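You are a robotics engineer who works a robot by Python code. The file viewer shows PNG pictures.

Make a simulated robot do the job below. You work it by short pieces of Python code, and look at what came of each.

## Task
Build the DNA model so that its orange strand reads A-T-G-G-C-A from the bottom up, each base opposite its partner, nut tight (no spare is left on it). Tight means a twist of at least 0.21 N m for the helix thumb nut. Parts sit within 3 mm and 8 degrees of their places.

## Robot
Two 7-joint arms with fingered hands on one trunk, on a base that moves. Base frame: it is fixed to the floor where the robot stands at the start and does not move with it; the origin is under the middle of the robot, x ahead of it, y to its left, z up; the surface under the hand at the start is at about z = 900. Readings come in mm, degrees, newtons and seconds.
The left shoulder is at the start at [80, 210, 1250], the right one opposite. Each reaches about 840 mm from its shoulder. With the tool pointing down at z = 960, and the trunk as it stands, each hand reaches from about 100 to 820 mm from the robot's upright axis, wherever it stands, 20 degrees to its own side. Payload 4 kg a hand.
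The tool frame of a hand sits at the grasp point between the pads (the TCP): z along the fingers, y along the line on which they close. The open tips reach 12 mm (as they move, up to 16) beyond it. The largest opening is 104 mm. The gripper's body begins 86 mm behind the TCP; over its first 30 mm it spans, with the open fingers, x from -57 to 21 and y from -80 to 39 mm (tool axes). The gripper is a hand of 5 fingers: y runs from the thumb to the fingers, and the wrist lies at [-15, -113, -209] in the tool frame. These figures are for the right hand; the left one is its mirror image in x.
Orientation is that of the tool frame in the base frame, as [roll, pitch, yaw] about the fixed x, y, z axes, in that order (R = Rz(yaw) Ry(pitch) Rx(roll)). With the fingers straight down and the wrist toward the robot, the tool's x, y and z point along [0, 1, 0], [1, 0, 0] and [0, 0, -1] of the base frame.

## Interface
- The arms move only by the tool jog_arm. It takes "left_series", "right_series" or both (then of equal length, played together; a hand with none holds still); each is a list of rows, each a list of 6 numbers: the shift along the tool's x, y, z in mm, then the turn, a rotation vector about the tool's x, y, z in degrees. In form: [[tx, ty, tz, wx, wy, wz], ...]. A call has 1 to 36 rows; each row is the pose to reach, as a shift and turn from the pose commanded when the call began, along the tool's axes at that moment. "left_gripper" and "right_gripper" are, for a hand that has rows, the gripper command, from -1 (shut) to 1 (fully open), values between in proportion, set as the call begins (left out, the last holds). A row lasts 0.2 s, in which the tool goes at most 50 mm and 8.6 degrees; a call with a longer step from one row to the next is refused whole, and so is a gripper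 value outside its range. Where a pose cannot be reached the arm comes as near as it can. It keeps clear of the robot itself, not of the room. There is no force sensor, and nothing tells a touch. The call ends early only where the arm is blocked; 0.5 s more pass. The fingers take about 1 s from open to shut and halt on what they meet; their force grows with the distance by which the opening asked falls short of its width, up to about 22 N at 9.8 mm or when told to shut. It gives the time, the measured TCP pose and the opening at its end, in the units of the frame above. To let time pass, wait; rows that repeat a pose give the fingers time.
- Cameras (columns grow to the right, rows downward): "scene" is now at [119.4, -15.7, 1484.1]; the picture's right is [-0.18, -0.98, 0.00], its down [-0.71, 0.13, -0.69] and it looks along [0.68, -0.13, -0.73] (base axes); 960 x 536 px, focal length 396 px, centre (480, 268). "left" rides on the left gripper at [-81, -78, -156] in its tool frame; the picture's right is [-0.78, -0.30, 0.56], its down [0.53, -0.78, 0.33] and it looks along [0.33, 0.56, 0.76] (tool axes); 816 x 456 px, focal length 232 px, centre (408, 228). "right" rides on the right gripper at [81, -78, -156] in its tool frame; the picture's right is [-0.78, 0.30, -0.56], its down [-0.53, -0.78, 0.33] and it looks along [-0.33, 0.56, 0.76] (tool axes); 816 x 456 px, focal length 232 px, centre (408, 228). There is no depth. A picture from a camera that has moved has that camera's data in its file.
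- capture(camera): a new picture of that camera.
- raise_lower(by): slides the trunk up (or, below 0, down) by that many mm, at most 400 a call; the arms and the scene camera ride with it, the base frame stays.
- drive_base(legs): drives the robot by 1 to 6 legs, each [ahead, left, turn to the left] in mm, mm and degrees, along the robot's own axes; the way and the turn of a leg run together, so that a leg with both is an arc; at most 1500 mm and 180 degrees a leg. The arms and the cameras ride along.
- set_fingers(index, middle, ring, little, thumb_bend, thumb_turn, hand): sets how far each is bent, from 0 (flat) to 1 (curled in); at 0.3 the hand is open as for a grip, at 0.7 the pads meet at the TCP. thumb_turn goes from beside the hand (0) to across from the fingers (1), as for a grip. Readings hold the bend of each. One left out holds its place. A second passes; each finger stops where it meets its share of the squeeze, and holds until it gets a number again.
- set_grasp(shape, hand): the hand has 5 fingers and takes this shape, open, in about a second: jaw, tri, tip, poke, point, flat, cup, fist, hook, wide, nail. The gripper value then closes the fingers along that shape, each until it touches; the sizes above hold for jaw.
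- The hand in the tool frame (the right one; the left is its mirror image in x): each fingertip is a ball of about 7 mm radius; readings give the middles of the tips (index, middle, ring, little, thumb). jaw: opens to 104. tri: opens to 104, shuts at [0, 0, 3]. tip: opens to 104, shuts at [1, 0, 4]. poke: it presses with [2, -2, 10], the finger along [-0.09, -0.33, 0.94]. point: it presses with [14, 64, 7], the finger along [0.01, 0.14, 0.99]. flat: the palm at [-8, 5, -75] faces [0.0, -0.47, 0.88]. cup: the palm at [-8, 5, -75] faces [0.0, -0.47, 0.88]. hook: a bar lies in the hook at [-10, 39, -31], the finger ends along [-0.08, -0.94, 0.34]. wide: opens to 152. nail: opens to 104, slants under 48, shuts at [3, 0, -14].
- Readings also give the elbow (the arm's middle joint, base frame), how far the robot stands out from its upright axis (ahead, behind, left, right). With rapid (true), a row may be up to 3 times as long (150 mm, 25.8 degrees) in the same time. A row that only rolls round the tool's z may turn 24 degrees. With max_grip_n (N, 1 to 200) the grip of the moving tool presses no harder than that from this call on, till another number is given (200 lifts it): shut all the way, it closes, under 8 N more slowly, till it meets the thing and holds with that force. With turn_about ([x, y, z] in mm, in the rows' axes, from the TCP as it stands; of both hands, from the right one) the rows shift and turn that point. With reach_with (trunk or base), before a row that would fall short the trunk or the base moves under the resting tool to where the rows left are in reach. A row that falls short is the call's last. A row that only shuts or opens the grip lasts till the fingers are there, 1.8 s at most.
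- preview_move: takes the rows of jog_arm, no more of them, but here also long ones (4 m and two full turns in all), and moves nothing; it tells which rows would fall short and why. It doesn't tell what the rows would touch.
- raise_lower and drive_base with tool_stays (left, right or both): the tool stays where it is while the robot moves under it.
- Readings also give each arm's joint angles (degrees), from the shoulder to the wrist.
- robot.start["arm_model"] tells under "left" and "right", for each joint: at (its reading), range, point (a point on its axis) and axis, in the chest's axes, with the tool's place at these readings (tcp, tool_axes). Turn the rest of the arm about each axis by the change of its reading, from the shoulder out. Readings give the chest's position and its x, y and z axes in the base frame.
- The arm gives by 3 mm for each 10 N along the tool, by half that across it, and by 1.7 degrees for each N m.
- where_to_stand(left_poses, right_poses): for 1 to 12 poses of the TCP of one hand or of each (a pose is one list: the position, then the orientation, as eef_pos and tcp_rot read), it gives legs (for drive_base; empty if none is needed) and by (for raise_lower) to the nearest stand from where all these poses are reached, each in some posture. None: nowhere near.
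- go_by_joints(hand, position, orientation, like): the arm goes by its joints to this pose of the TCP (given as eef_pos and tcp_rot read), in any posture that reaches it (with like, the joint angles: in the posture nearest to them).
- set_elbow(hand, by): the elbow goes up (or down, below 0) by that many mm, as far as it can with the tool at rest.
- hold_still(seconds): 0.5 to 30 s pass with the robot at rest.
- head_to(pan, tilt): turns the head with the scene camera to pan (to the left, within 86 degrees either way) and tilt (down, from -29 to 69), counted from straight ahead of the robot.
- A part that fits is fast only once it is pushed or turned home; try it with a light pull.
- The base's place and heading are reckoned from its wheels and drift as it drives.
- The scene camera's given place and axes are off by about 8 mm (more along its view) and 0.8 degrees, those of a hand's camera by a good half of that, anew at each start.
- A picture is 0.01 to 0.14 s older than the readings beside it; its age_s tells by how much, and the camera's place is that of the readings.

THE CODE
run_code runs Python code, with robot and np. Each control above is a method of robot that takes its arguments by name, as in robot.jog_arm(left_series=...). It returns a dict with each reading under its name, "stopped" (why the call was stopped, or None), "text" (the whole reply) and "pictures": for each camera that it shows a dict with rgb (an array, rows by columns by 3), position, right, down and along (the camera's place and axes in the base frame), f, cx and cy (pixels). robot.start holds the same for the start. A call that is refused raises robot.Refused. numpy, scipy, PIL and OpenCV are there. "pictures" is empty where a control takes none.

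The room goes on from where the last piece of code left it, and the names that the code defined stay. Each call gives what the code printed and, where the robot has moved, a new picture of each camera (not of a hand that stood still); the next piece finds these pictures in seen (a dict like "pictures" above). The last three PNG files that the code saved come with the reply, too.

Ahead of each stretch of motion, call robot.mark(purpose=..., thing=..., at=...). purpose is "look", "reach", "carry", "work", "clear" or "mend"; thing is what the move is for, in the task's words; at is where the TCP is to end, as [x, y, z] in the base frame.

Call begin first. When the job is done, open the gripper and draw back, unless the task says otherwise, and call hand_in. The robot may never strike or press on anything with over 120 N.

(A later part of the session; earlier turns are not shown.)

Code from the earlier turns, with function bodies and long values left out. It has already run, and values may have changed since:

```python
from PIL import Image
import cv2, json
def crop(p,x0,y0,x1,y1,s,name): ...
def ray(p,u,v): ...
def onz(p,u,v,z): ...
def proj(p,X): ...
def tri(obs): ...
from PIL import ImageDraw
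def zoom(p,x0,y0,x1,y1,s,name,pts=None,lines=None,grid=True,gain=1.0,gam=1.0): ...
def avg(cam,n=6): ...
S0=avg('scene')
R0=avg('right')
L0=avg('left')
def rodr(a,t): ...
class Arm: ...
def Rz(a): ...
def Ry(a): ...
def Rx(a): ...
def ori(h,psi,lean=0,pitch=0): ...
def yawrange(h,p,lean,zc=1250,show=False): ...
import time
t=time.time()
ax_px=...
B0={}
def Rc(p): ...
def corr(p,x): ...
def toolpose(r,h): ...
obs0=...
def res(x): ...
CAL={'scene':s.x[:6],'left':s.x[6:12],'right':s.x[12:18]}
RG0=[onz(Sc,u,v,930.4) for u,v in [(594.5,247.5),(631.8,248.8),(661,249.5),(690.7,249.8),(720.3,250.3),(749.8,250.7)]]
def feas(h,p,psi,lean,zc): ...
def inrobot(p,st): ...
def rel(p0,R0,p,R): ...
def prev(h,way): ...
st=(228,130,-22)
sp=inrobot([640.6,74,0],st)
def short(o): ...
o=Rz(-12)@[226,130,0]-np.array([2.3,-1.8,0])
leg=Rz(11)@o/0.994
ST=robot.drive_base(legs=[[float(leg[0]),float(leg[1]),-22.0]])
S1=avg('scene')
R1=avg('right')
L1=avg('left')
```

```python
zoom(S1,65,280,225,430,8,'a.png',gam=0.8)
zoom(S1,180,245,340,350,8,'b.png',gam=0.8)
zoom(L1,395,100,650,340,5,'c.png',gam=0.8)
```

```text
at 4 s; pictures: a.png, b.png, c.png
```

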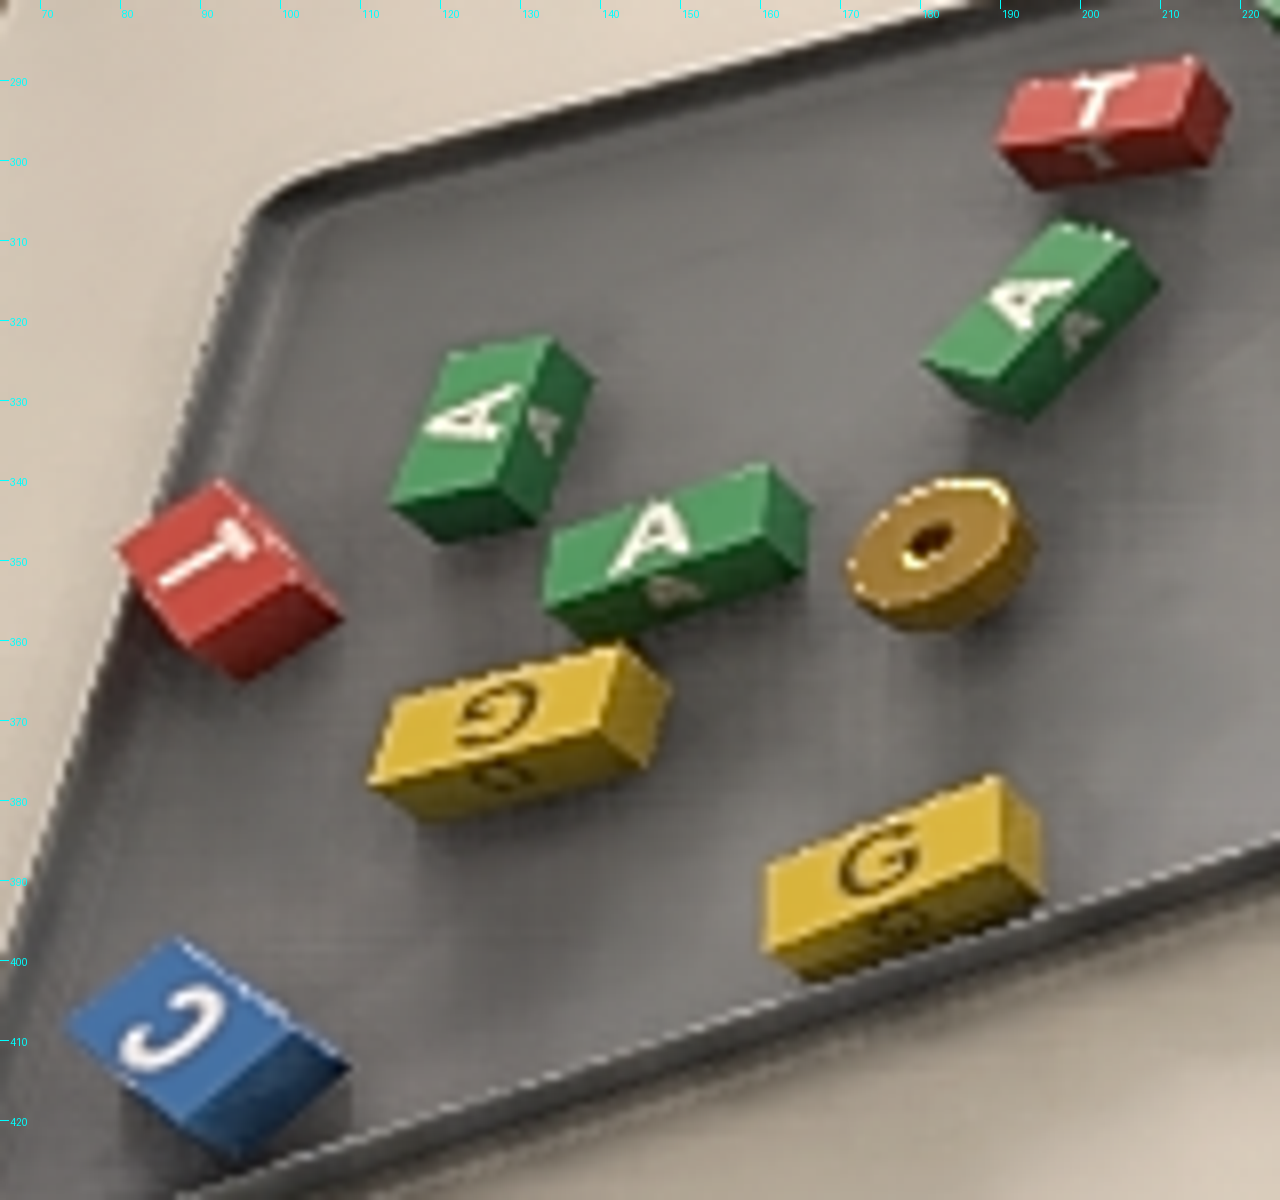

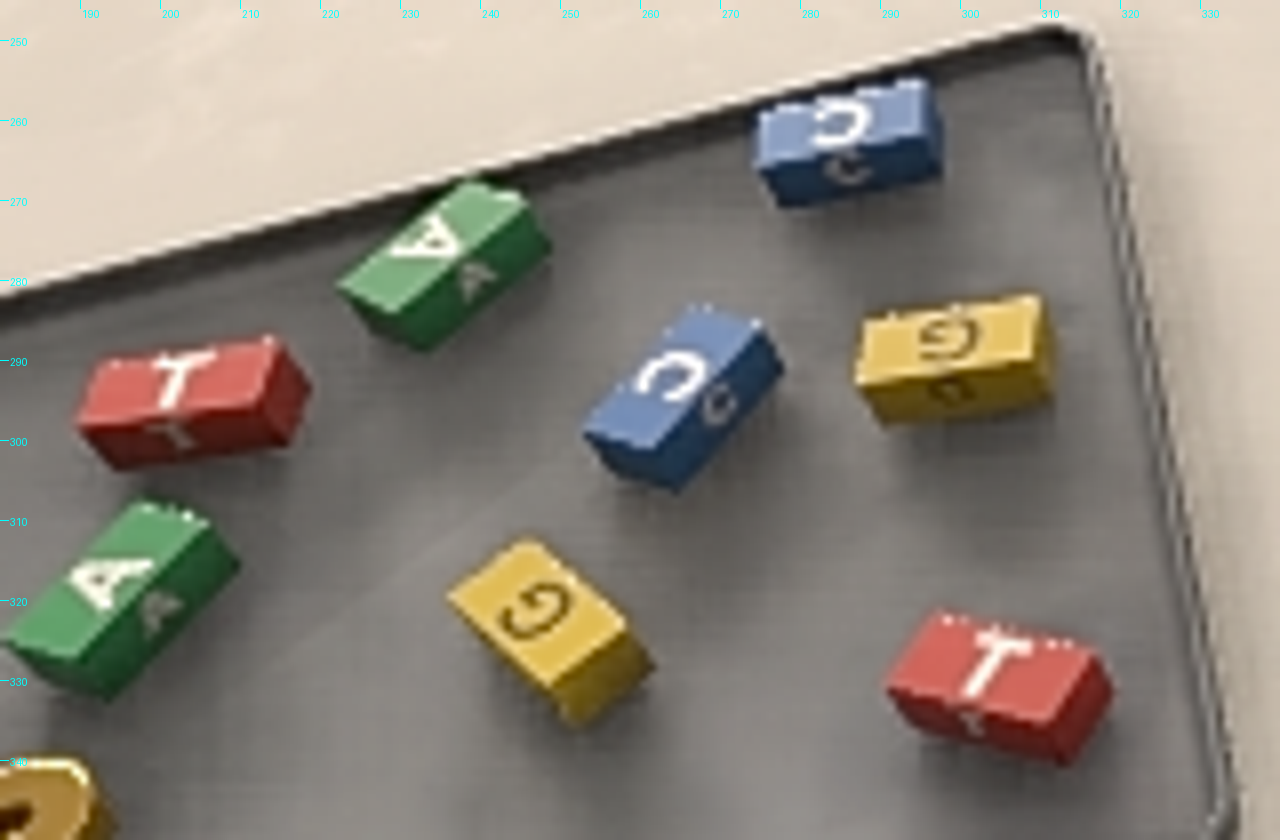

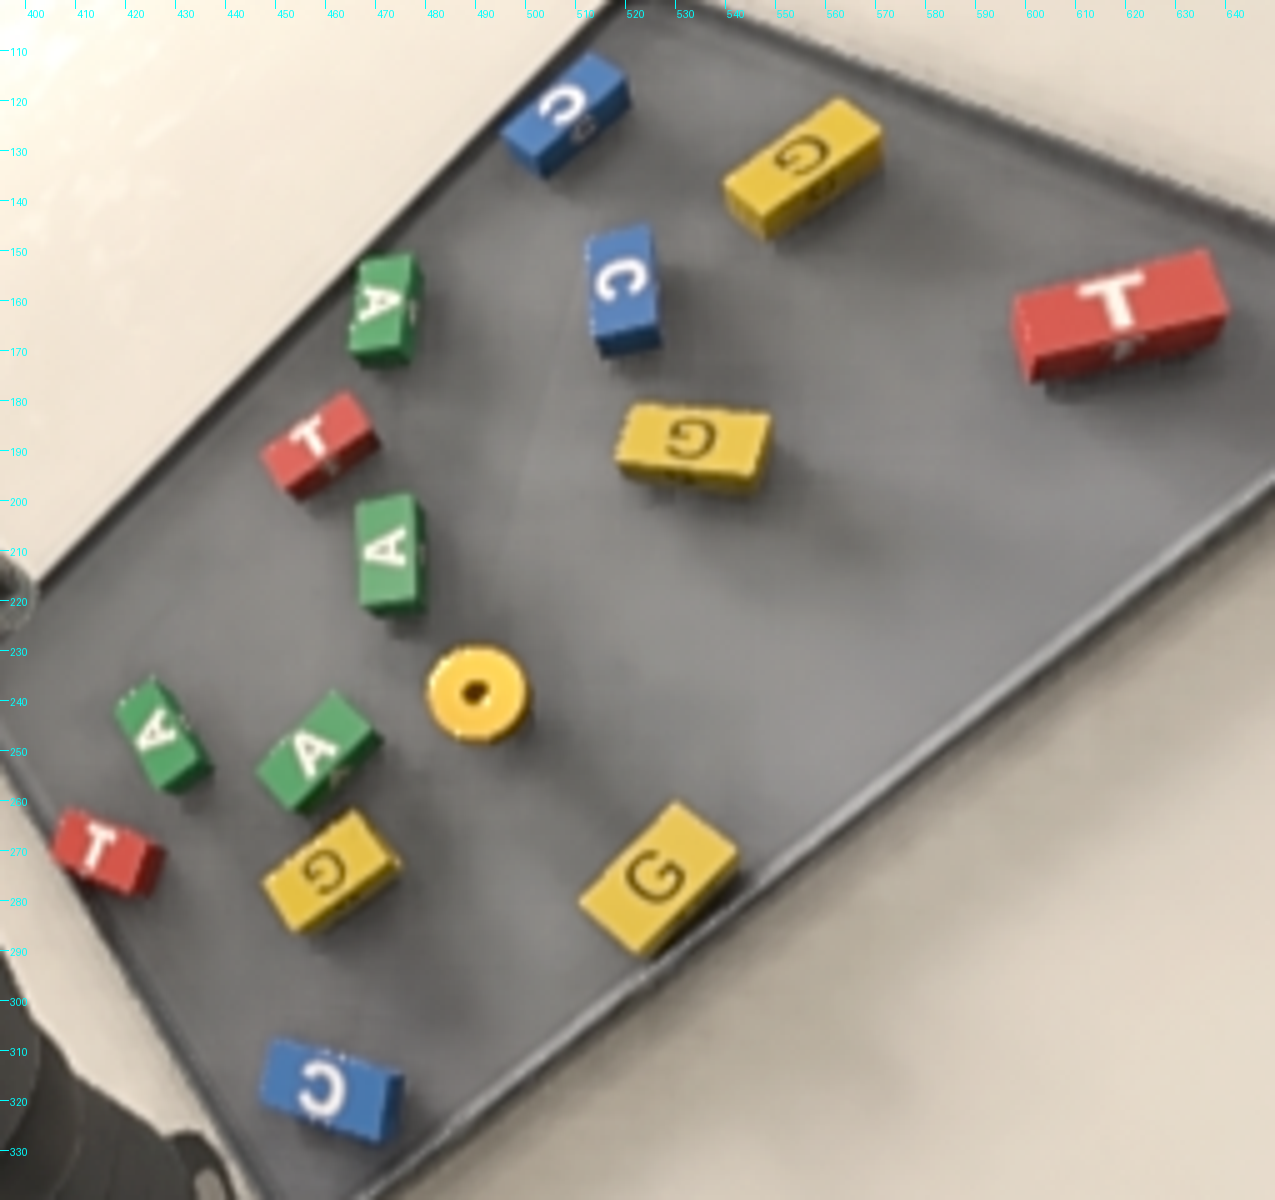

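```python
src=r'''
import numpy as np
from scipy.ndimage import map_coordinates
from scipy.optimize import least_squares
from scipy.spatial.transform import Rotation as Rot
def rv(w):
    t=np.sqrt(w@w)
    if t<1e-12:return np.eye(3)
    a=w/t;K=np.array([[0,-a[2],a[1]],[a[2],0,-a[0]],[-a[1],a[0],0]]);return np.eye(3)+np.sin(t)*K+(1-np.cos(t))*K@K
def rz(a):
    a=np.radians(a);c,s=np.cos(a),np.sin(a);return np.array([[c,-s,0],[s,c,0],[0,0,1.]])
def pose6(x):
    x=np.asarray(x,float)
    R=rz(x[3])
    if len(x)>4:R=rv(np.radians(np.array([x[4],x[5],0.])))@R
    return x[:3],R
# sample sets: (P,T,kind,ok) in object frame; c = camera place in the object frame
def seg(a,b,n,kind=0,m=0.12,ok=True):
    a=np.array(a,float);b=np.array(b,float);t=np.linspace(m,1-m,n)[:,None]
    return a+(b-a)*t,np.tile((b-a)/np.linalg.norm(b-a),(n,1)),np.full(n,kind),np.full(n,ok)
def circ(o,r,n,kind=0,front=None):
    t=np.arange(n)*2*np.pi/n;N=np.c_[np.cos(t),np.sin(t),0*t];P=np.array(o,float)+r*N
    ok=np.ones(n,bool)
    if front is not None:
        d=front-P;d[:,2]=0;ok=(d*N).sum(1)/np.linalg.norm(d,axis=1)>0.3
    return P,np.c_[-np.sin(t),np.cos(t),0*t],np.full(n,kind),ok
def sph(o,r,c,n):
    o=np.array(o,float);d=c-o;D=np.linalg.norm(d);d=d/D
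    a=np.cross(d,[.3,.9,.1]);a/=np.linalg.norm(a);b=np.cross(d,a);t=(np.arange(n)*2*np.pi/n)[:,None]
    k=r/D
    return o+d*r*k+r*np.sqrt(1-k*k)*(a*np.cos(t)+b*np.sin(t)),-a*np.sin(t)+b*np.cos(t),np.zeros(n,int),np.ones(n,bool)
def cylsil(a,b,r,c,n,m=0.1):
    a=np.array(a,float);b=np.array(b,float);u=(b-a)/np.linalg.norm(b-a);d=c-a;d=d-u*(d@u);D=np.linalg.norm(d);d/=D;s=np.cross(u,d);k=min(r/D,.9)
    return [seg(a+o,b+o,n,m=m) for o in(d*r*k+s*r*np.sqrt(1-k*k),d*r*k-s*r*np.sqrt(1-k*k))]
def cat(L):return [np.concatenate([l[i] for l in L]) for i in range(4)]
def m_block(G,c):
    l,w,h=G['blk'][0]/2,G['blk'][1]/2,G['blk'][2]   # origin: middle of the top face
    C=[(l,w),(-l,w),(-l,-w),(l,-w)];vis=[c[1]>w,c[0]<-l,c[1]<-w,c[0]>l]
    D=np.linalg.norm(c);wid=[h*abs(c[1])/D,h*abs(c[0])/D]*2
    L=[]
    for i in range(4):
        a,b=C[i],C[(i+1)%4];n=9 if i%2==0 else 5
        L.append(seg((*a,0),(*b,0),n,ok=(not vis[i]) or wid[i]>D/110 or wid[i]<D/600))
        L.append(seg((*a,-h),(*b,-h),n,ok=bool(vis[i]) and wid[i]>D/110))
        L.append(seg((*a,0),(*a,-h),3,m=.25,ok=(vis[i]!=vis[i-1]) and h*np.hypot(c[0],c[1])/D>D/70))
    return cat(L),[('box',np.array([0,0,-h/2]),np.array([l,w,h/2]))]
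def m_rung(G,c):
    hr,hh,ho=G['hub'];br,bd,bz=G['ball'];x0,x1,pw,pz=G['pock'];sa,sd,sz,sr=G['stub']  # origin: middle of the hub top, x to the orange ball
    L=[circ((0,0,0),hr,36),circ((0,0,0),ho,12)]+cylsil((0,0,-2),(0,0,-hh+9),hr,c,3)
    O=[('cyl',np.array([0,0,-hh]),np.array([0,0,0.]),hr)]
    for s in(1,-1):
        o=np.array([s*bd,0,bz]);e=np.array([s*sd*np.cos(np.radians(sa)),s*sd*np.sin(np.radians(sa)),sz])
        L+=[sph(o,br,c,24)]+cylsil(o+(e-o)*0.42,e,sr,c,4,m=.15)
        L+=[seg((s*x0,pw,pz),(s*x1,pw,pz),8,1),seg((s*x0,-pw,pz),(s*x1,-pw,pz),8,1),seg((s*x0,-pw,pz),(s*x0,pw,pz),4,1,.2),seg((s*x1,-pw,pz),(s*x1,pw,pz),4,1,.15)]
        O+=[('sph',o,br),('cyl',o,e,sr),('box',np.array([s*(x0+x1)/2,0,(pz-1-hh)/2]),np.array([(x1-x0)/2,pw,(pz-1+hh)/2]))]
    return cat(L),O
def m_stand(G,c):
    hr,br,bz,rr,rt=G['stand']  # origin: middle of the hub top
    L=[circ((0,0,0),hr,36),circ((0,0,rt),rr,12),circ((0,0,bz),br,48,front=-c*np.array([1,1,0]))]+cylsil((0,0,10),(0,0,rt-2),rr,c,24,m=.02)
    return cat(L),[('cyl',np.array([0,0,bz]),np.zeros(3),hr),('cyl',np.zeros(3),np.array([0,0,rt]),rr)]
def m_nut(G,c):
    r,h,ho=G['nut']
    L=[circ((0,0,0),r,32),circ((0,0,0),ho,12),circ((0,0,-h),r,32,front=c)]+cylsil((0,0,0),(0,0,-h),r,c,3,m=.25)
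    return cat(L),[('cyl',np.array([0,0,-h]),np.zeros(3),r)]
MOD={'b':m_block,'r':m_rung,'s':m_stand,'n':m_nut}
def hidden(c,P,prim,grow=-0.25):
    d=P-c;Ln=np.linalg.norm(d,axis=1);d=d/Ln[:,None]
    if prim[0]=='sph':
        oc=prim[1]-c;t=d@oc;h=(prim[2]+grow)**2-(oc@oc-t*t);return (h>0)&(t-np.sqrt(np.maximum(h,0))<Ln-.6)&(t>0)
    if prim[0]=='box':
        h=prim[2]+grow;dd=np.where(abs(d)<1e-9,1e-9,d);t1=(prim[1]-h-c)/dd;t2=(prim[1]+h-c)/dd
        a=np.minimum(t1,t2).max(1);b=np.maximum(t1,t2).min(1);return (a<b)&(a<Ln-.6)&(b>0)
    a,b,r=prim[1:];H=np.linalg.norm(b-a);u=(b-a)/H;oc=c-a;du=d@u;du=np.where(abs(du)<1e-9,1e-9,du);ou=oc@u
    dp=d-du[:,None]*u;op=oc-ou*u;A=(dp*dp).sum(1)+1e-12;B=dp@op;h=B*B-A*(op@op-(r+grow)**2);sq=np.sqrt(np.maximum(h,0))
    t1=(-grow-ou)/du;t2=(H+grow-ou)/du
    lo=np.maximum((-B-sq)/A,np.minimum(t1,t2));hi=np.minimum((-B+sq)/A,np.maximum(t1,t2))
    return (h>0)&(lo<hi)&(lo<Ln-.6)&(hi>0)
def campose(v,G):
    x=G['cal_'+v['cam']];p=v['p']+v['R']@x[:3];R=v['R']@rv(np.radians(x[3:6]))
    n=G.get('n_'+v['id'])
    if n is not None:
        Q=rv(np.radians(n[3:6]));p=v['piv']+Q@(p-v['piv'])+n[:3];R=Q@R
    if v.get('odo'):
        o=G[v['odo']];Q=rz(o[2]);p=Q@p+[o[0],o[1],0];R=Q@R
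    return p,R
def pj(v,cp,X):
    Y=(X-cp[0])@cp[1];z=np.maximum(Y[...,2],1.0);return np.stack([v['cx']+v['f']*Y[...,0]/z,v['cy']+v['f']*Y[...,1]/z],-1)
def objpose(G,ob,v):
    return pose6(G[ob])
def samples(G,ob,cp,v=None):
    t,R=objpose(G,ob,v);c=R.T@(cp[0]-t);(P,T,K,ok),O=MOD[ob[0]](G,c)
    return P@R.T+t,T@R.T,K,ok,O,t,R
def visible(G,v,ob,others):
    cp=campose(v,G);P,T,K,ok,O,t,R=samples(G,ob,cp,v);ok=ok.copy()
    for pr in O: ok&=~hidden(R.T@(cp[0]-t),(P-t)@R,pr)
    for o2 in others:
        if o2==ob:continue
        t2,R2=objpose(G,o2,v)
        if np.linalg.norm(t2-t)>260:continue
        c2=R2.T@(cp[0]-t2)
        for pr in MOD[o2[0]](G,c2)[1]: ok&=~hidden(c2,(P-t2)@R2,pr,0.8)
    for pr in v.get('occ',[]): ok&=~hidden(cp[0],P,pr,0)
    U=pj(v,cp,P);H,W=v['img'].shape[:2]
    ok&=(U[:,0]>4)&(U[:,0]<W-4)&(U[:,1]>4)&(U[:,1]<H-4)&(((P-cp[0])@cp[1])[:,2]>20)
    if v.get('mask') is not None:
        ok&=~v['mask'][np.clip(U[:,1].astype(int),0,H-1),np.clip(U[:,0].astype(int),0,W-1)]
    return cp,P,T,K,ok,U
def search(G,v,ob,others,rad,thr=5):
    cp,P,T,K,ok,U=visible(G,v,ob,others)
    t=pj(v,cp,P+T*.1)-U;t/=np.linalg.norm(t,axis=1)[:,None]+1e-12;n=np.c_[-t[:,1],t[:,0]]
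    idx=np.where(ok)[0]
    if len(idx)==0:return None
    st=.2;s=np.arange(-rad-1.6,rad+1.61,st)
    Q=U[idx,None,None,:]+n[idx,None,None,:]*s[None,:,None,None]+t[idx,None,None,:]*np.array([-.7,0,.7])[None,None,:,None]-.5
    if 'sp' not in v:
        from scipy.ndimage import spline_filter
        v['sp']=[spline_filter(v['img'][...,k].astype(np.float32),3,output=np.float32) for k in range(3)]
    I=np.stack([map_coordinates(v['sp'][k],[Q[...,1],Q[...,0]],order=3,prefilter=False,mode='nearest').mean(2) for k in range(3)],-1)
    g=np.zeros(I.shape[:2]);g[:,3:-3]=np.sqrt(((I[:,6:]-I[:,:-6])**2).mean(2))
    Y=I.mean(2);rd=np.zeros_like(g);rd[:,7:-7]=2*Y[:,7:-7]-Y[:,14:]-Y[:,:-14]
    g=np.where((K[idx]==1)[:,None],rd,g)
    pk=np.zeros(g.shape,bool);pk[:,1:-1]=(g[:,1:-1]>=g[:,2:])&(g[:,1:-1]>g[:,:-2]);pk&=(abs(s)<=rad)[None]&(g>thr)
    sc=np.where(pk,g*np.exp(-.5*(s/(rad*.6))**2)[None],0);j=sc.argmax(1);good=sc.max(1)>0
    r=np.arange(len(idx));j=np.clip(j,1,len(s)-2);a,b,c=g[r,j-1],g[r,j],g[r,j+1];d=s[j]+st*.5*(a-c)/np.minimum(a-2*b+c,-1e-6)
    idx=idx[good];E=U[idx]+n[idx]*d[good,None]
    return dict(v=v,ob=ob,idx=idx,E=E,n=n[idx],w=np.clip(b[good]/20,.35,1))
def fit(G,pairs,free,rads=(3,2,1.2),pts=(),extra=None,others=None,sig=.35,verbose=True,thr=5):
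    # free: {name: sigma array (0 = fixed)} or {name:(sigma,mean)}
    keys=list(free);sg={};mu={};ix={};n=0
    for k in keys:
        f=free[k];G[k]=np.array(G[k],float)
        if isinstance(f,tuple):sg[k]=np.array(f[0],float);mu[k]=np.array(f[1],float)
        else:sg[k]=np.array(f,float);mu[k]=G[k].copy()
        ix[k]=np.where(sg[k]>0)[0]
    var=[(k,i) for k in keys for i in ix[k]]
    geo={'b':['blk'],'r':['hub','ball','pock','stub'],'s':['stand'],'n':['nut']}
    def vdeps(v):return {'cal_'+v['cam'],'n_'+v['id'],v.get('odo')}
    for rad in rads:
        M=[search(G,v,ob,(others if others is not None else [o for w,o in pairs if w is v]),rad,thr) for v,ob in pairs];M=[m for m in M if m is not None and len(m['idx'])]
        blocks=[]
        for m in M:
            def f(m=m):
                cp=campose(m['v'],G);P=samples(G,m['ob'],cp,m['v'])[0][m['idx']]
                return ((pj(m['v'],cp,P)-m['E'])*m['n']).sum(1)*m['w']/sig
            blocks.append((f,vdeps(m['v'])|{m['ob']}|set(geo[m['ob'][0]]),max(1.0,rad*.8)))
        for v,name,uv,s in pts:
            blocks.append((lambda v=v,name=name,uv=uv,s=s:(pj(v,campose(v,G),G[name][:3])-uv)/s,vdeps(v)|{name},2.0))
        for f,deps in (extra or []):blocks.append((f,set(deps),1e6))
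        for it in range(4):
            H=np.zeros((len(var),len(var)));b=np.zeros(len(var))
            for j,(k,i) in enumerate(var):H[j,j]+=1/sg[k][i]**2;b[j]+=(mu[k][i]-G[k][i])/sg[k][i]**2
            rr=[]
            for f,deps,c in blocks:
                r=np.atleast_1d(f());rr.append(r);js=[j for j,(k,i) in enumerate(var) if k in deps]
                if not js:continue
                J=np.empty((len(r),len(js)))
                for a,j in enumerate(js):
                    k,i=var[j];G[k][i]+=1e-3;J[:,a]=(np.atleast_1d(f())-r)/1e-3;G[k][i]-=1e-3
                w=1/(1+(r/c)**2);H[np.ix_(js,js)]+=J.T@(J*w[:,None]);b[js]-=J.T@(r*w)
            d=np.linalg.solve(H,b)
            for j,(k,i) in enumerate(var):G[k][i]+=d[j]
            if abs(d).max()<.01:break
    sd=np.sqrt(np.diag(np.linalg.inv(H)));SD={k:np.zeros(len(G[k])) for k in keys}
    for j,(k,i) in enumerate(var):SD[k][i]=sd[j]
    if verbose:
        al=np.concatenate(rr[:len(M)]) if M else np.zeros(1)
        print('edges',len(al),'median px',round(float(np.median(abs(al))*sig),3))
    return SD,M,rr
'''
open('ef.py','w').write(src)
import sys;sys.path.insert(0,'.')
import importlib,ef;importlib.reload(ef)
S1c=corr(S1,CAL['scene']);R1c=corr(R1,CAL['right']);L1c=corr(L1,CAL['left'])
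print('stand',onz(S1c,340.5,431.5,928.3))
for z in(1100,1105,1110):print(onz(S1c,297.3,366.3,z))
s1h=[(560.8,298.5),(597.5,288.6),(624.6,280.1),(651,272.1),(676,264.2),(700.4,256.7)]
r1h=[(273,229.7),(317.7,247.9),(348.6,259.6),(376.3,269.9),(400.9,278.9)]
for a,b in zip(s1h,r1h):print(tri([(S1c,*a),(R1c,*b)]))
print(np.array(RG0))
print(tri([(S1c,181.2,347.4),(L1c,490,238.3)]))
for n,uv in {'pock':(243.8+.3,266.7),'p2':(263,271.3),'p3':(279,199.5),'p4':(294.3,205),'p5':(275.3,246),'p6':(260,241)}.items():
    print(n,Rz(12)@(onz(R1c,*uv,911)-tri([(S1c,*s1h[0]),(R1c,*r1h[0])])[0]))
print('stub',Rz(12)@(tri([(S1c,596.2,320.3),(R1c,276.8,275)])[0]-tri([(S1c,*s1h[0]),(R1c,*r1h[0])])[0]))
```

```text
stand [645.42  75.62 928.3 ]
[ 650.2    75.76 1100.  ]
[ 646.35   75.06 1105.  ]
[ 642.5    74.35 1110.  ]
(array([ 661.94, -338.87,  929.8 ]), [array([0.3, 0.2]), array([-0. , -0.4])])
(array([ 643.66, -410.56,  930.13]), [array([0.2, 0.1]), array([-0. , -0.2])])
(array([ 630.8 , -466.61,  931.66]), [array([0.3, 0.1]), array([-0.1, -0.3])])
(array([ 618.19, -523.19,  932.26]), [array([0.2, 0.1]), array([-0.1, -0.1])])
(array([ 606.06, -578.81,  933.29]), [array([0.1, 0. ]), array([-0. , -0.1])])
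[[ 655.28 -338.29  930.4 ]
 [ 637.39 -410.49  930.4 ]
 [ 624.35 -466.98  930.4 ]
 [ 612.27 -524.74  930.4 ]
 [ 599.75 -581.72  930.4 ]
 [ 587.59 -638.42  930.4 ]]
(array([925.81, 256.9 , 922.33]), [array([-0.8,  1.3]), array([-0.1, -1.4])])
pock [-63.73  11.88 -18.8 ]
p2 [-62.38 -13.83 -18.8 ]
p3 [ 61.7   13.78 -18.8 ]
p4 [ 63.68 -11.84 -18.8 ]
p5 [-18.62 -13.62 -18.8 ]
p6 [-19.06   9.38 -18.8 ]
stub [-65.33 -32.62   1.91]
at 4 s; pictures: none, as the robot has not moved
```

```python
G={'blk':[39,18,16.],'hub':[19,26,4.2],'ball':[11,77,-14.5],'pock':[19.5,63,12.5,-19.],'stub':[26.5,73,2,3.5],'stand':[18,70,-14,4,178.],'nut':[16,16,4.],
   'cal_scene':CAL['scene'],'cal_left':CAL['left'],'cal_right':CAL['right'],'odo0':[5.5,0.5,0.]}
G={k:np.array(v,float) for k,v in G.items()}
polyR=np.array([(444,203),(468,181),(502,189),(543,232),(607,277),(662,277),(816,317),(816,456),(532,456),(517,387),(487,338),(476,316),(452,318),(440,290),(445,250)],float)
polyRo=np.array([(444,203),(468,181),(502,189),(543,232),(607,277),(662,277),(816,317),(816,456),(532,456),(517,387),(487,338),(476,316),(432,336),(397,355),(357,363),(354,333),(376,315),(402,298),(411,268),(415,245),(404,215),(423,195)],float)
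def hmask(cam,poly):
    m=np.zeros((456,816),np.uint8);q=poly.copy()
    if cam=='left':q[:,0]=816-q[:,0]
    cv2.fillPoly(m,[q.round().astype(np.int32)],1);return m>0
VW={}
def mkview(id,cam,p,odo=None,st=None,open_=False):
    v=dict(id=id,cam=cam,p=np.array(p['position'],float),R=Rc(p),f=p['f'],cx=p['cx'],cy=p['cy'],img=p['rgb'],odo=odo,rgb=p['rgb'])
    v['piv']=v['p'].copy()
    if cam!='scene':
        v['mask']=hmask(cam,polyRo if open_ else polyR)
        if st is not None:
            v['tool']=toolpose(st,cam);v['piv']=v['tool'][0]
    G['n_'+id]=np.zeros(6);VW[id]=v;return v
for id,cam,p,od,st_ in[('S0','scene',S0,'odo0',None),('L0','left',L0,'odo0',robot.start),('R0','right',R0,'odo0',robot.start),('S1','scene',S1,None,None),('L1','left',L1,None,ST),('R1','right',R1,None,ST)]: mkview(id,cam,p,od,st_,True)
m=np.zeros((536,960),bool);m[150:240,705:735]=True;VW['S0']['mask']=m
s1b={'C1':(65+175/8,280+1030/8),'T1':(65+205/8,280+563/8),'A1':(65+472/8,280+420/8),'A2':(65+655/8,280+540/8),'G1':(65+497/8,280+717/8),'G2':(65+880/8,280+863/8),'A3':(65+1025/8,280+300/8),'T2':(65+1097/8,280+103/8),'A4':(180+432/8,245+242/8),'C2':(180+675/8,245+378/8),'C3':(180+843/8,245+124/8),'G3':(180+948/8,245+338/8),'G4':(180+537/8,245+612/8),'T3':(180+995/8,245+668/8)}
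for k,uv in s1b.items(): G['b'+k]=np.r_[onz(S1c,*uv,921),B0[k][1]]
for i,uv in enumerate(s1h): G['r%d'%i]=np.r_[onz(S1c,*uv,930.4),-12 if i==0 else 168]
G['s']=np.array([645.4,75.6,928.3,-20]);G['nt']=np.r_[onz(S1c,181.2,347.4,921),0]
BL=['b'+k for k in s1b];RL=['r%d'%i for i in range(6)]
def overlay(v,obs,box,s,name,gam=0.75,M=None,others=None):
    x0,y0,x1,y1=[int(a) for a in box];x0=max(x0,0);y0=max(y0,0)
    zoom(v,x0,y0,x1,y1,s,name,gam=gam);im=Image.open(name);d=ImageDraw.Draw(im)
    for ob in obs:
        cp,P,T,K,ok,U=ef.visible(G,v,ob,others if others is not None else obs)
        for u in U[ok]:
            X,Y=(u-[x0,y0])*s;d.ellipse([X-1.3,Y-1.3,X+1.3,Y+1.3],fill=(255,0,255))
    for m in M or []:
        if m['v'] is v:
            for u in m['E']:
                X,Y=(u-[x0,y0])*s;d.point([X,Y],fill=(0,255,0));d.point([X+1,Y],fill=(0,255,0))
    im.save(name)
PTS=[]
def addpt(name,lst,s=0.6):
    if name not in G:
        A=np.zeros((3,3));b=np.zeros(3)
        for id,uv in lst:
            v=VW[id];p,R=ef.campose(v,G);d=R@[(uv[0]-v['cx'])/v['f'],(uv[1]-v['cy'])/v['f'],1];d/=np.linalg.norm(d);M=np.eye(3)-np.outer(d,d);A+=M;b+=M@p
        G[name]=np.linalg.solve(A,b)
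    for id,uv in lst:PTS.append((VW[id],name,np.array(uv,float),s))
for n in['footM','t1','t2','h1','h2','h3','h4']: addpt('p_'+n,[(c+'0',uv) for c,uv in obs0[n][0].items()],0.8)
# points for the first alignment
tmp=list(PTS)
l1b={'C1':(395+325/5,100+1090/5),'T1':(395+100/5,100+848/5),'G2':(395+657/5,100+877/5),'G4':(395+693/5,100+440/5),'T3':(395+1112/5,100+297/5),'C3':(395+562/5,100+103/5),'T2':(395+312/5,100+437/5),'G3':(395+800/5,100+155/5)}
P2=[]
for k,uv in s1b.items():
    P2.append((VW['S1'],'b'+k,np.array(uv),.6));a,b=ax_px[k];P2.append((VW['S0'],'b'+k,np.array([220+(a[0]+b[0])/10,150+(a[1]+b[1])/10]),.6))
for k,uv in l1b.items():P2.append((VW['L1'],'b'+k,np.array(uv),.6))
for i,uv in enumerate(s1h):P2.append((VW['S1'],'r%d'%i,np.array(uv),.5))
for i,uv in enumerate(r1h):P2.append((VW['R1'],'r%d'%i,np.array(uv),.5))
for i,n in enumerate(['r1','r2','r3']):
    for c,uv in obs0[n][0].items():P2.append((VW[c+'0'],'r%d'%i,np.array(uv),.5))
for n,o in[('hub','s'),('nut','nt'),('Ttop','bT3'),('C1','bC1')]:
    for c,uv in obs0[n][0].items():P2.append((VW[c+'0'],o,np.array(uv),.6))
P2+=[(VW['S1'],'s',np.array([340.5,431.5]),.6),(VW['S1'],'nt',np.array([181.2,347.4]),.5),(VW['L1'],'nt',np.array([490,238.3]),.5)]
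Z6=np.zeros(6)
calfree={'cal_scene':([5,5,8,.6,.6,.6],Z6),'cal_left':([3,3,4,.4,.4,.4],Z6),'cal_right':([3,3,4,.4,.4,.4],Z6)}
def nfree(ids):return {'n_'+i:(([.4,.4,.4,.06,.06,.06] if VW[i]['cam']=='scene' else [.25,.25,.25,.08,.08,.08]),Z6) for i in ids}
free=dict(calfree);free['odo0']=[10,10,1]
for o in BL+RL+['s','nt']:free[o]=[20,20,20,0]
for p in{p[1] for p in PTS}:free[p]=[50,50,50]
free.update(nfree(VW))
ex=[(lambda:np.array([G[b][2]-G[BL[0]][2] for b in BL[1:]])/.1,BL),(lambda:np.array([G[b][2]-G[RL[0]][2] for b in RL[1:]])/.1,RL),(lambda:np.array([G[p][2] for p in('p_t1','p_t2')])/2,['p_t1','p_t2'])]
SD,M,rr=ef.fit(G,[],free,rads=(1,1),pts=PTS+P2,extra=ex)
for k in['cal_scene','cal_left','cal_right','odo0','s','nt','r0','r5','bT1']:print(k,G[k],SD[k])
overlay(VW['S1'],BL+['s','nt'],(65,245,405,500),4,'a.png')
overlay(VW['R1'],RL,(230,180,430,330),6,'b.png')
overlay(VW['L1'],BL+['nt'],(395,100,650,340),4,'c.png')
```

```text
edges 1 median px 0.0
cal_scene [-3.57  1.15 -4.05  0.31 -0.79  0.05] [3.18 2.64 2.86 0.15 0.21 0.19]
cal_left [ 0.7  -0.84  4.5  -0.23  0.03  0.43] [2.45 2.25 2.51 0.2  0.21 0.2 ]
cal_right [ 1.55  0.45 -2.26  0.12  0.44 -0.38] [2.54 2.41 2.65 0.27 0.29 0.22]
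odo0 [ 2.23 -4.58  0.47] [1.66 2.25 0.13]
s [643.57  75.61 928.19 -20.  ] [2.21 2.22 2.54 0.  ]
nt [926.26 257.22 920.52   0.  ] [2.78 2.5  3.04 0.  ]
r0 [ 661.77 -338.74  930.97  -12.  ] [2.8  2.62 3.46 0.  ]
r5 [ 595.58 -640.01  930.97  168.  ] [3.43 4.39 3.46 0.  ]
bT1 [1001.76  385.77  920.96   23.94] [3.21 3.05 2.71 0.  ]
at 4 s; pictures: a.png, b.png, c.png
```

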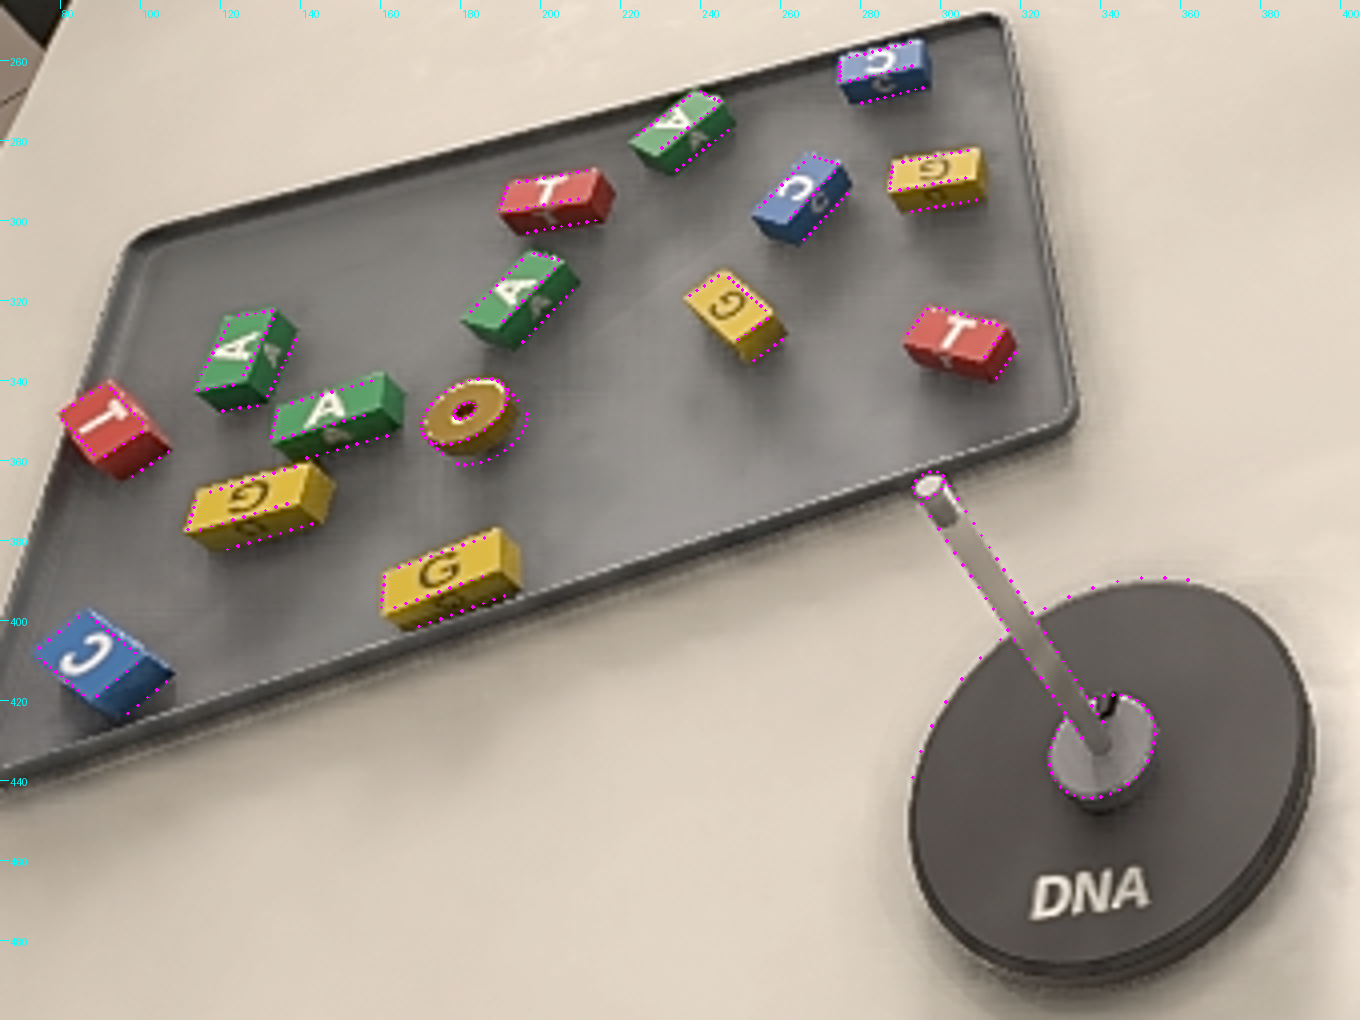

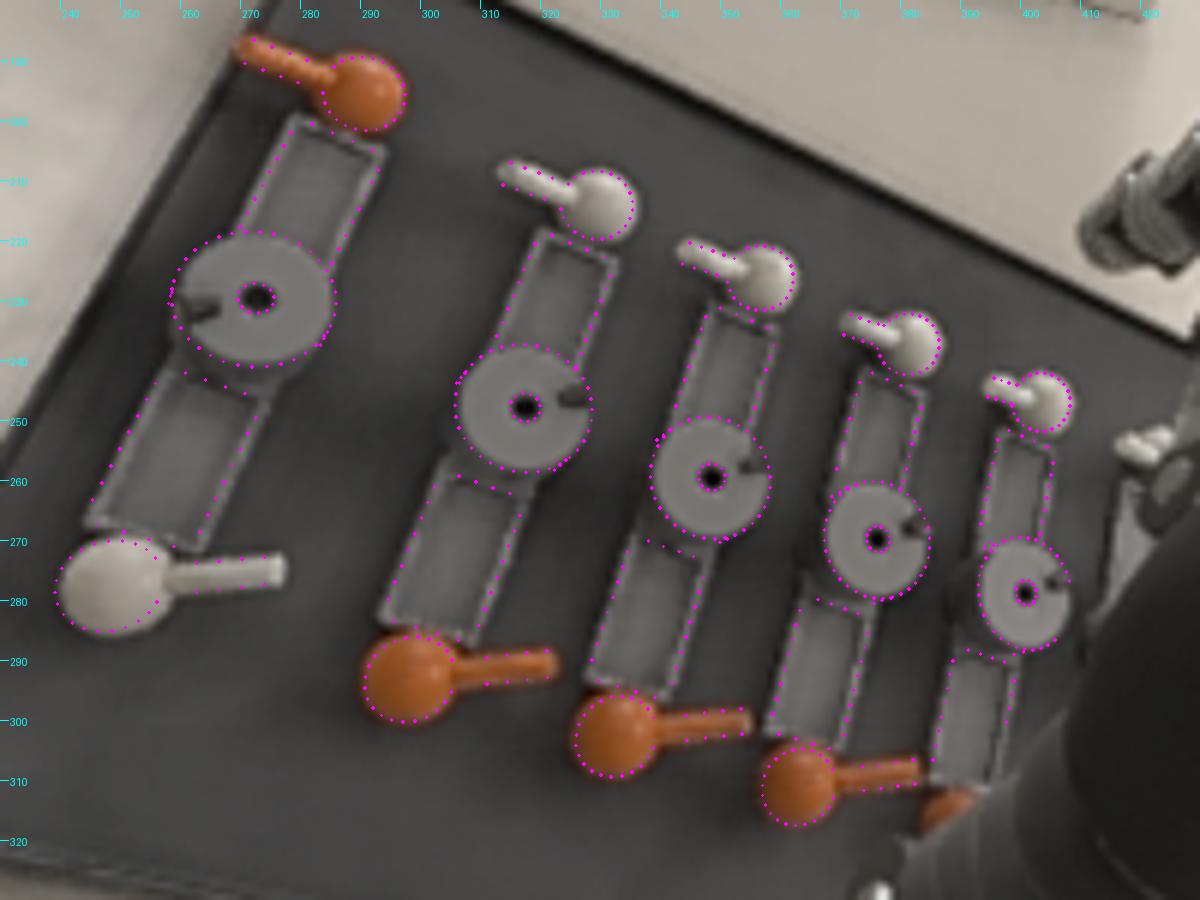

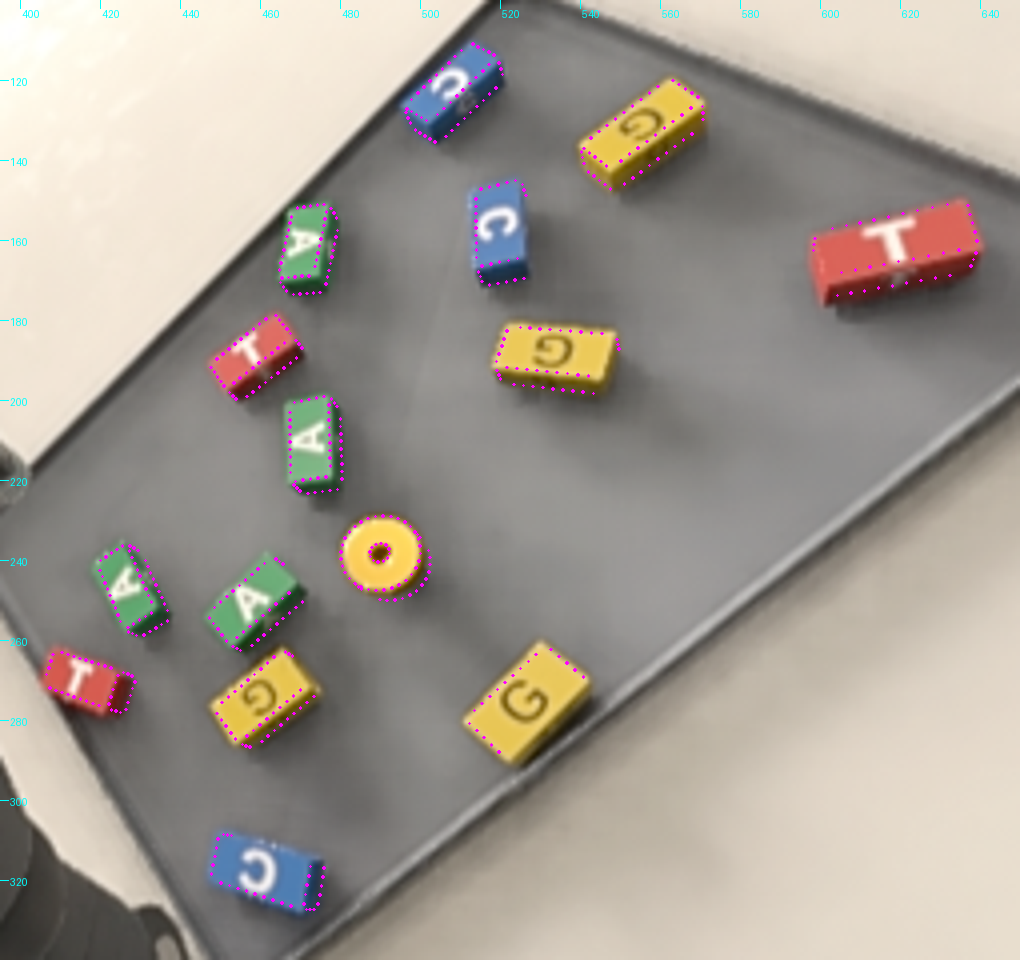

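```python
s_=open('ef.py').read()
s_=s_.replace("ok=(not vis[i]) or wid[i]>D/110 or wid[i]<D/600))","ok=(not vis[i]) or wid[i]>D/120))").replace("ok=bool(vis[i]) and wid[i]>D/110))","ok=bool(vis[i])))").replace("h*np.hypot(c[0],c[1])/D>D/70","h*np.hypot(c[0],c[1])/D>D/100")
open('ef.py','w').write(s_);importlib.reload(ef)
G['nut'][1]=10;G['hub'][0]=18
PAIRS=[(VW[v],o) for v in('S0','S1','L1','L0') for o in BL+['nt']]+[(VW[v],o) for v in('S0','S1','R0','R1') for o in RL]+[(VW[v],'s') for v in('S0','S1','L0','R0')]+[(VW['R0'],o) for o in('bT3','bG3','bC3')]
geofree={'blk':[2,2,2],'hub':[2,0,1],'ball':[1,2,2],'pock':[2,2,2,2],'stub':[3,3,3,1],'stand':[2,3,3,1,5],'nut':[2,3,1]}
free=dict(calfree);free['odo0']=[10,10,1];free.update(geofree);free.update(nfree(VW))
for o in BL+RL:free[o]=[20,20,20,10]
free['s']=free['nt']=[20,20,20,0]
for p in{p[1] for p in PTS}:free[p]=[50,50,50]
t=time.time()
SD,M,rr=ef.fit(G,PAIRS,free,rads=(2,1.3,1.0),pts=PTS,extra=ex)
print(time.time()-t)
for k in['cal_scene','cal_left','cal_right','odo0']+list(geofree)+['s','nt']+RL+BL+['n_'+i for i in VW]:print(k,G[k],SD[k])
overlay(VW['S1'],BL+['s','nt'],(65,245,405,500),4,'a.png')
overlay(VW['R1'],RL,(230,180,430,330),6,'b.png')
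overlay(VW['S1'],RL,(520,225,750,350),6,'c.png')
```

```text
Traceback (most recent call last):
  File "code18", line 4, in <module>
    open('ef.py','w').write(s_);importlib.reload(ef)
                                ~~~~~~~~~~~~~~~~^^^^
ImportError: module ef not in sys.modules
at 4 s; pictures: none, as the robot has not moved
```

```python
import types
def loadef():
    global ef
    ef=types.ModuleType('ef');exec(open('ef.py').read(),ef.__dict__)
loadef()
G['nut'][1]=10;G['hub'][0]=18
PAIRS=[(VW[v],o) for v in('S0','S1','L1','L0') for o in BL+['nt']]+[(VW[v],o) for v in('S0','S1','R0','R1') for o in RL]+[(VW[v],'s') for v in('S0','S1','L0','R0')]+[(VW['R0'],o) for o in('bT3','bG3','bC3')]
geofree={'blk':[2,2,2],'hub':[2,0,1],'ball':[1,2,2],'pock':[2,2,2,2],'stub':[3,3,3,1],'stand':[2,3,3,1,5],'nut':[2,3,1]}
free=dict(calfree);free['odo0']=[10,10,1];free.update(geofree);free.update(nfree(VW))
for o in BL+RL:free[o]=[20,20,20,10]
free['s']=free['nt']=[20,20,20,0]
for p in{p[1] for p in PTS}:free[p]=[50,50,50]
import time
t=time.time()
SD,M,rr=ef.fit(G,PAIRS,free,rads=(2,1.3,1.0),pts=PTS,extra=ex)
print(time.time()-t)
for k in['cal_scene','cal_left','cal_right','odo0']+list(geofree)+['s','nt']+RL+BL+['n_'+i for i in VW]:print(k,G[k],SD[k])
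overlay(VW['S1'],BL+['s','nt'],(65,245,405,500),4,'a.png')
overlay(VW['R1'],RL,(230,180,430,330),6,'b.png')
overlay(VW['S1'],RL,(520,225,750,350),6,'c.png')
```

```text
edges 5902 median px 0.127
11.060575485229492
cal_scene [-4.55  1.55 -3.89  0.27 -0.7   0.07] [2.15 1.84 2.67 0.05 0.14 0.15]
cal_left [ 0.61  0.16  5.57 -0.17  0.22  0.37] [2.2  2.07 2.2  0.13 0.1  0.16]
cal_right [ 2.75  0.82 -2.63  0.11  0.31 -0.6 ] [2.23 2.09 2.26 0.13 0.1  0.16]
odo0 [ 2.11 -2.16  0.35] [1.2  1.27 0.04]
blk [39.88 20.17 16.26] [0.16 0.09 0.09]
hub [17.93 26.    3.78] [0.07 0.   0.05]
ball [ 12.01  76.98 -14.95] [0.05 0.29 0.1 ]
pock [ 18.66  62.83  12.07 -17.94] [0.13 0.25 0.06 0.1 ]
stub [24.96 73.77  3.89  3.81] [2.39 0.47 1.78 0.04]
stand [ 17.88  68.66 -13.55   3.91 177.08] [0.08 0.4  0.39 0.04 0.71]
nut [15.45 11.01  3.81] [0.09 0.24 0.11]
s [642.69  76.15 927.64 -20.  ] [1.95 1.88 2.21 0.  ]
nt [925.14 256.92 920.08   0.  ] [2.36 2.29 2.23 0.  ]
r0 [ 661.2  -338.87  928.58  -10.56] [2.25 2.18 2.25 0.2 ]
r1 [ 643.36 -411.4   928.57  168.21] [2.39 2.34 2.25 0.2 ]
r2 [ 631.23 -468.95  928.58  168.16] [2.51 2.48 2.25 0.21]
r3 [ 619.21 -526.48  928.6   168.14] [2.64 2.63 2.25 0.21]
r4 [ 607.11 -584.1   928.6   168.16] [2.78 2.79 2.25 0.22]
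r5 [ 595.17 -641.84  928.58  168.23] [2.93 2.96 2.25 0.22]
bC1 [882.19 385.37 920.11  29.42] [2.51 2.49 2.23 0.37]
bT1 [1001.12  386.11  920.12   20.46] [2.7  2.65 2.23 0.44]
bA1 [1013.37  338.57  920.09  164.2 ] [2.65 2.57 2.23 0.47]
bA2 [957.73 305.63 920.1   83.55] [2.49 2.42 2.23 0.59]
bG1 [926.4  334.24 920.13  75.78] [2.48 2.43 2.23 0.52]
bG2 [848.67 271.02 920.16  86.26] [2.27 2.22 2.23 0.45]
bA3 [984.01 233.2  920.14 131.39] [2.44 2.34 2.23 0.53]
bT2 [1038.33  213.03  920.09   68.65] [2.53 2.41 2.23 0.62]
bA4 [1053.7   154.6   920.06  121.94] [2.51 2.37 2.23 0.58]
bC2 [977.85 114.05 920.08 130.36] [2.32 2.19 2.23 0.53]
bC3 [1042.79   59.96  920.1    74.52] [2.43 2.28 2.23 0.66]
bG3 [954.1   55.99 920.14  69.33] [2.24 2.12 2.23 0.58]
bG4 [922.94 153.34 920.12  19.76] [2.25 2.14 2.23 0.44]
bT3 [853.84  73.17 920.1   42.58] [2.09 1.99 2.22 0.4 ]
n_S0 [ 0.24  0.23 -0.04  0.01 -0.04 -0.07] [0.33 0.35 0.32 0.04 0.04 0.05]
n_L0 [-0.25  0.13  0.04  0.06 -0.01 -0.04] [0.24 0.24 0.23 0.06 0.06 0.06]
n_R0 [ 0.16 -0.22 -0.34 -0.05  0.   -0.09] [0.24 0.23 0.22 0.06 0.07 0.06]
n_S1 [-0.3  -0.1   0.04  0.01  0.04  0.07] [0.34 0.35 0.32 0.04 0.04 0.05]
n_L1 [ 0.19 -0.21 -0.06 -0.04  0.04  0.03] [0.24 0.24 0.23 0.06 0.07 0.06]
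n_R1 [-0.07  0.25  0.36  0.03 -0.01  0.11] [0.24 0.23 0.22 0.06 0.07 0.06]
at 4 s; pictures: a.png, b.png, c.png
```

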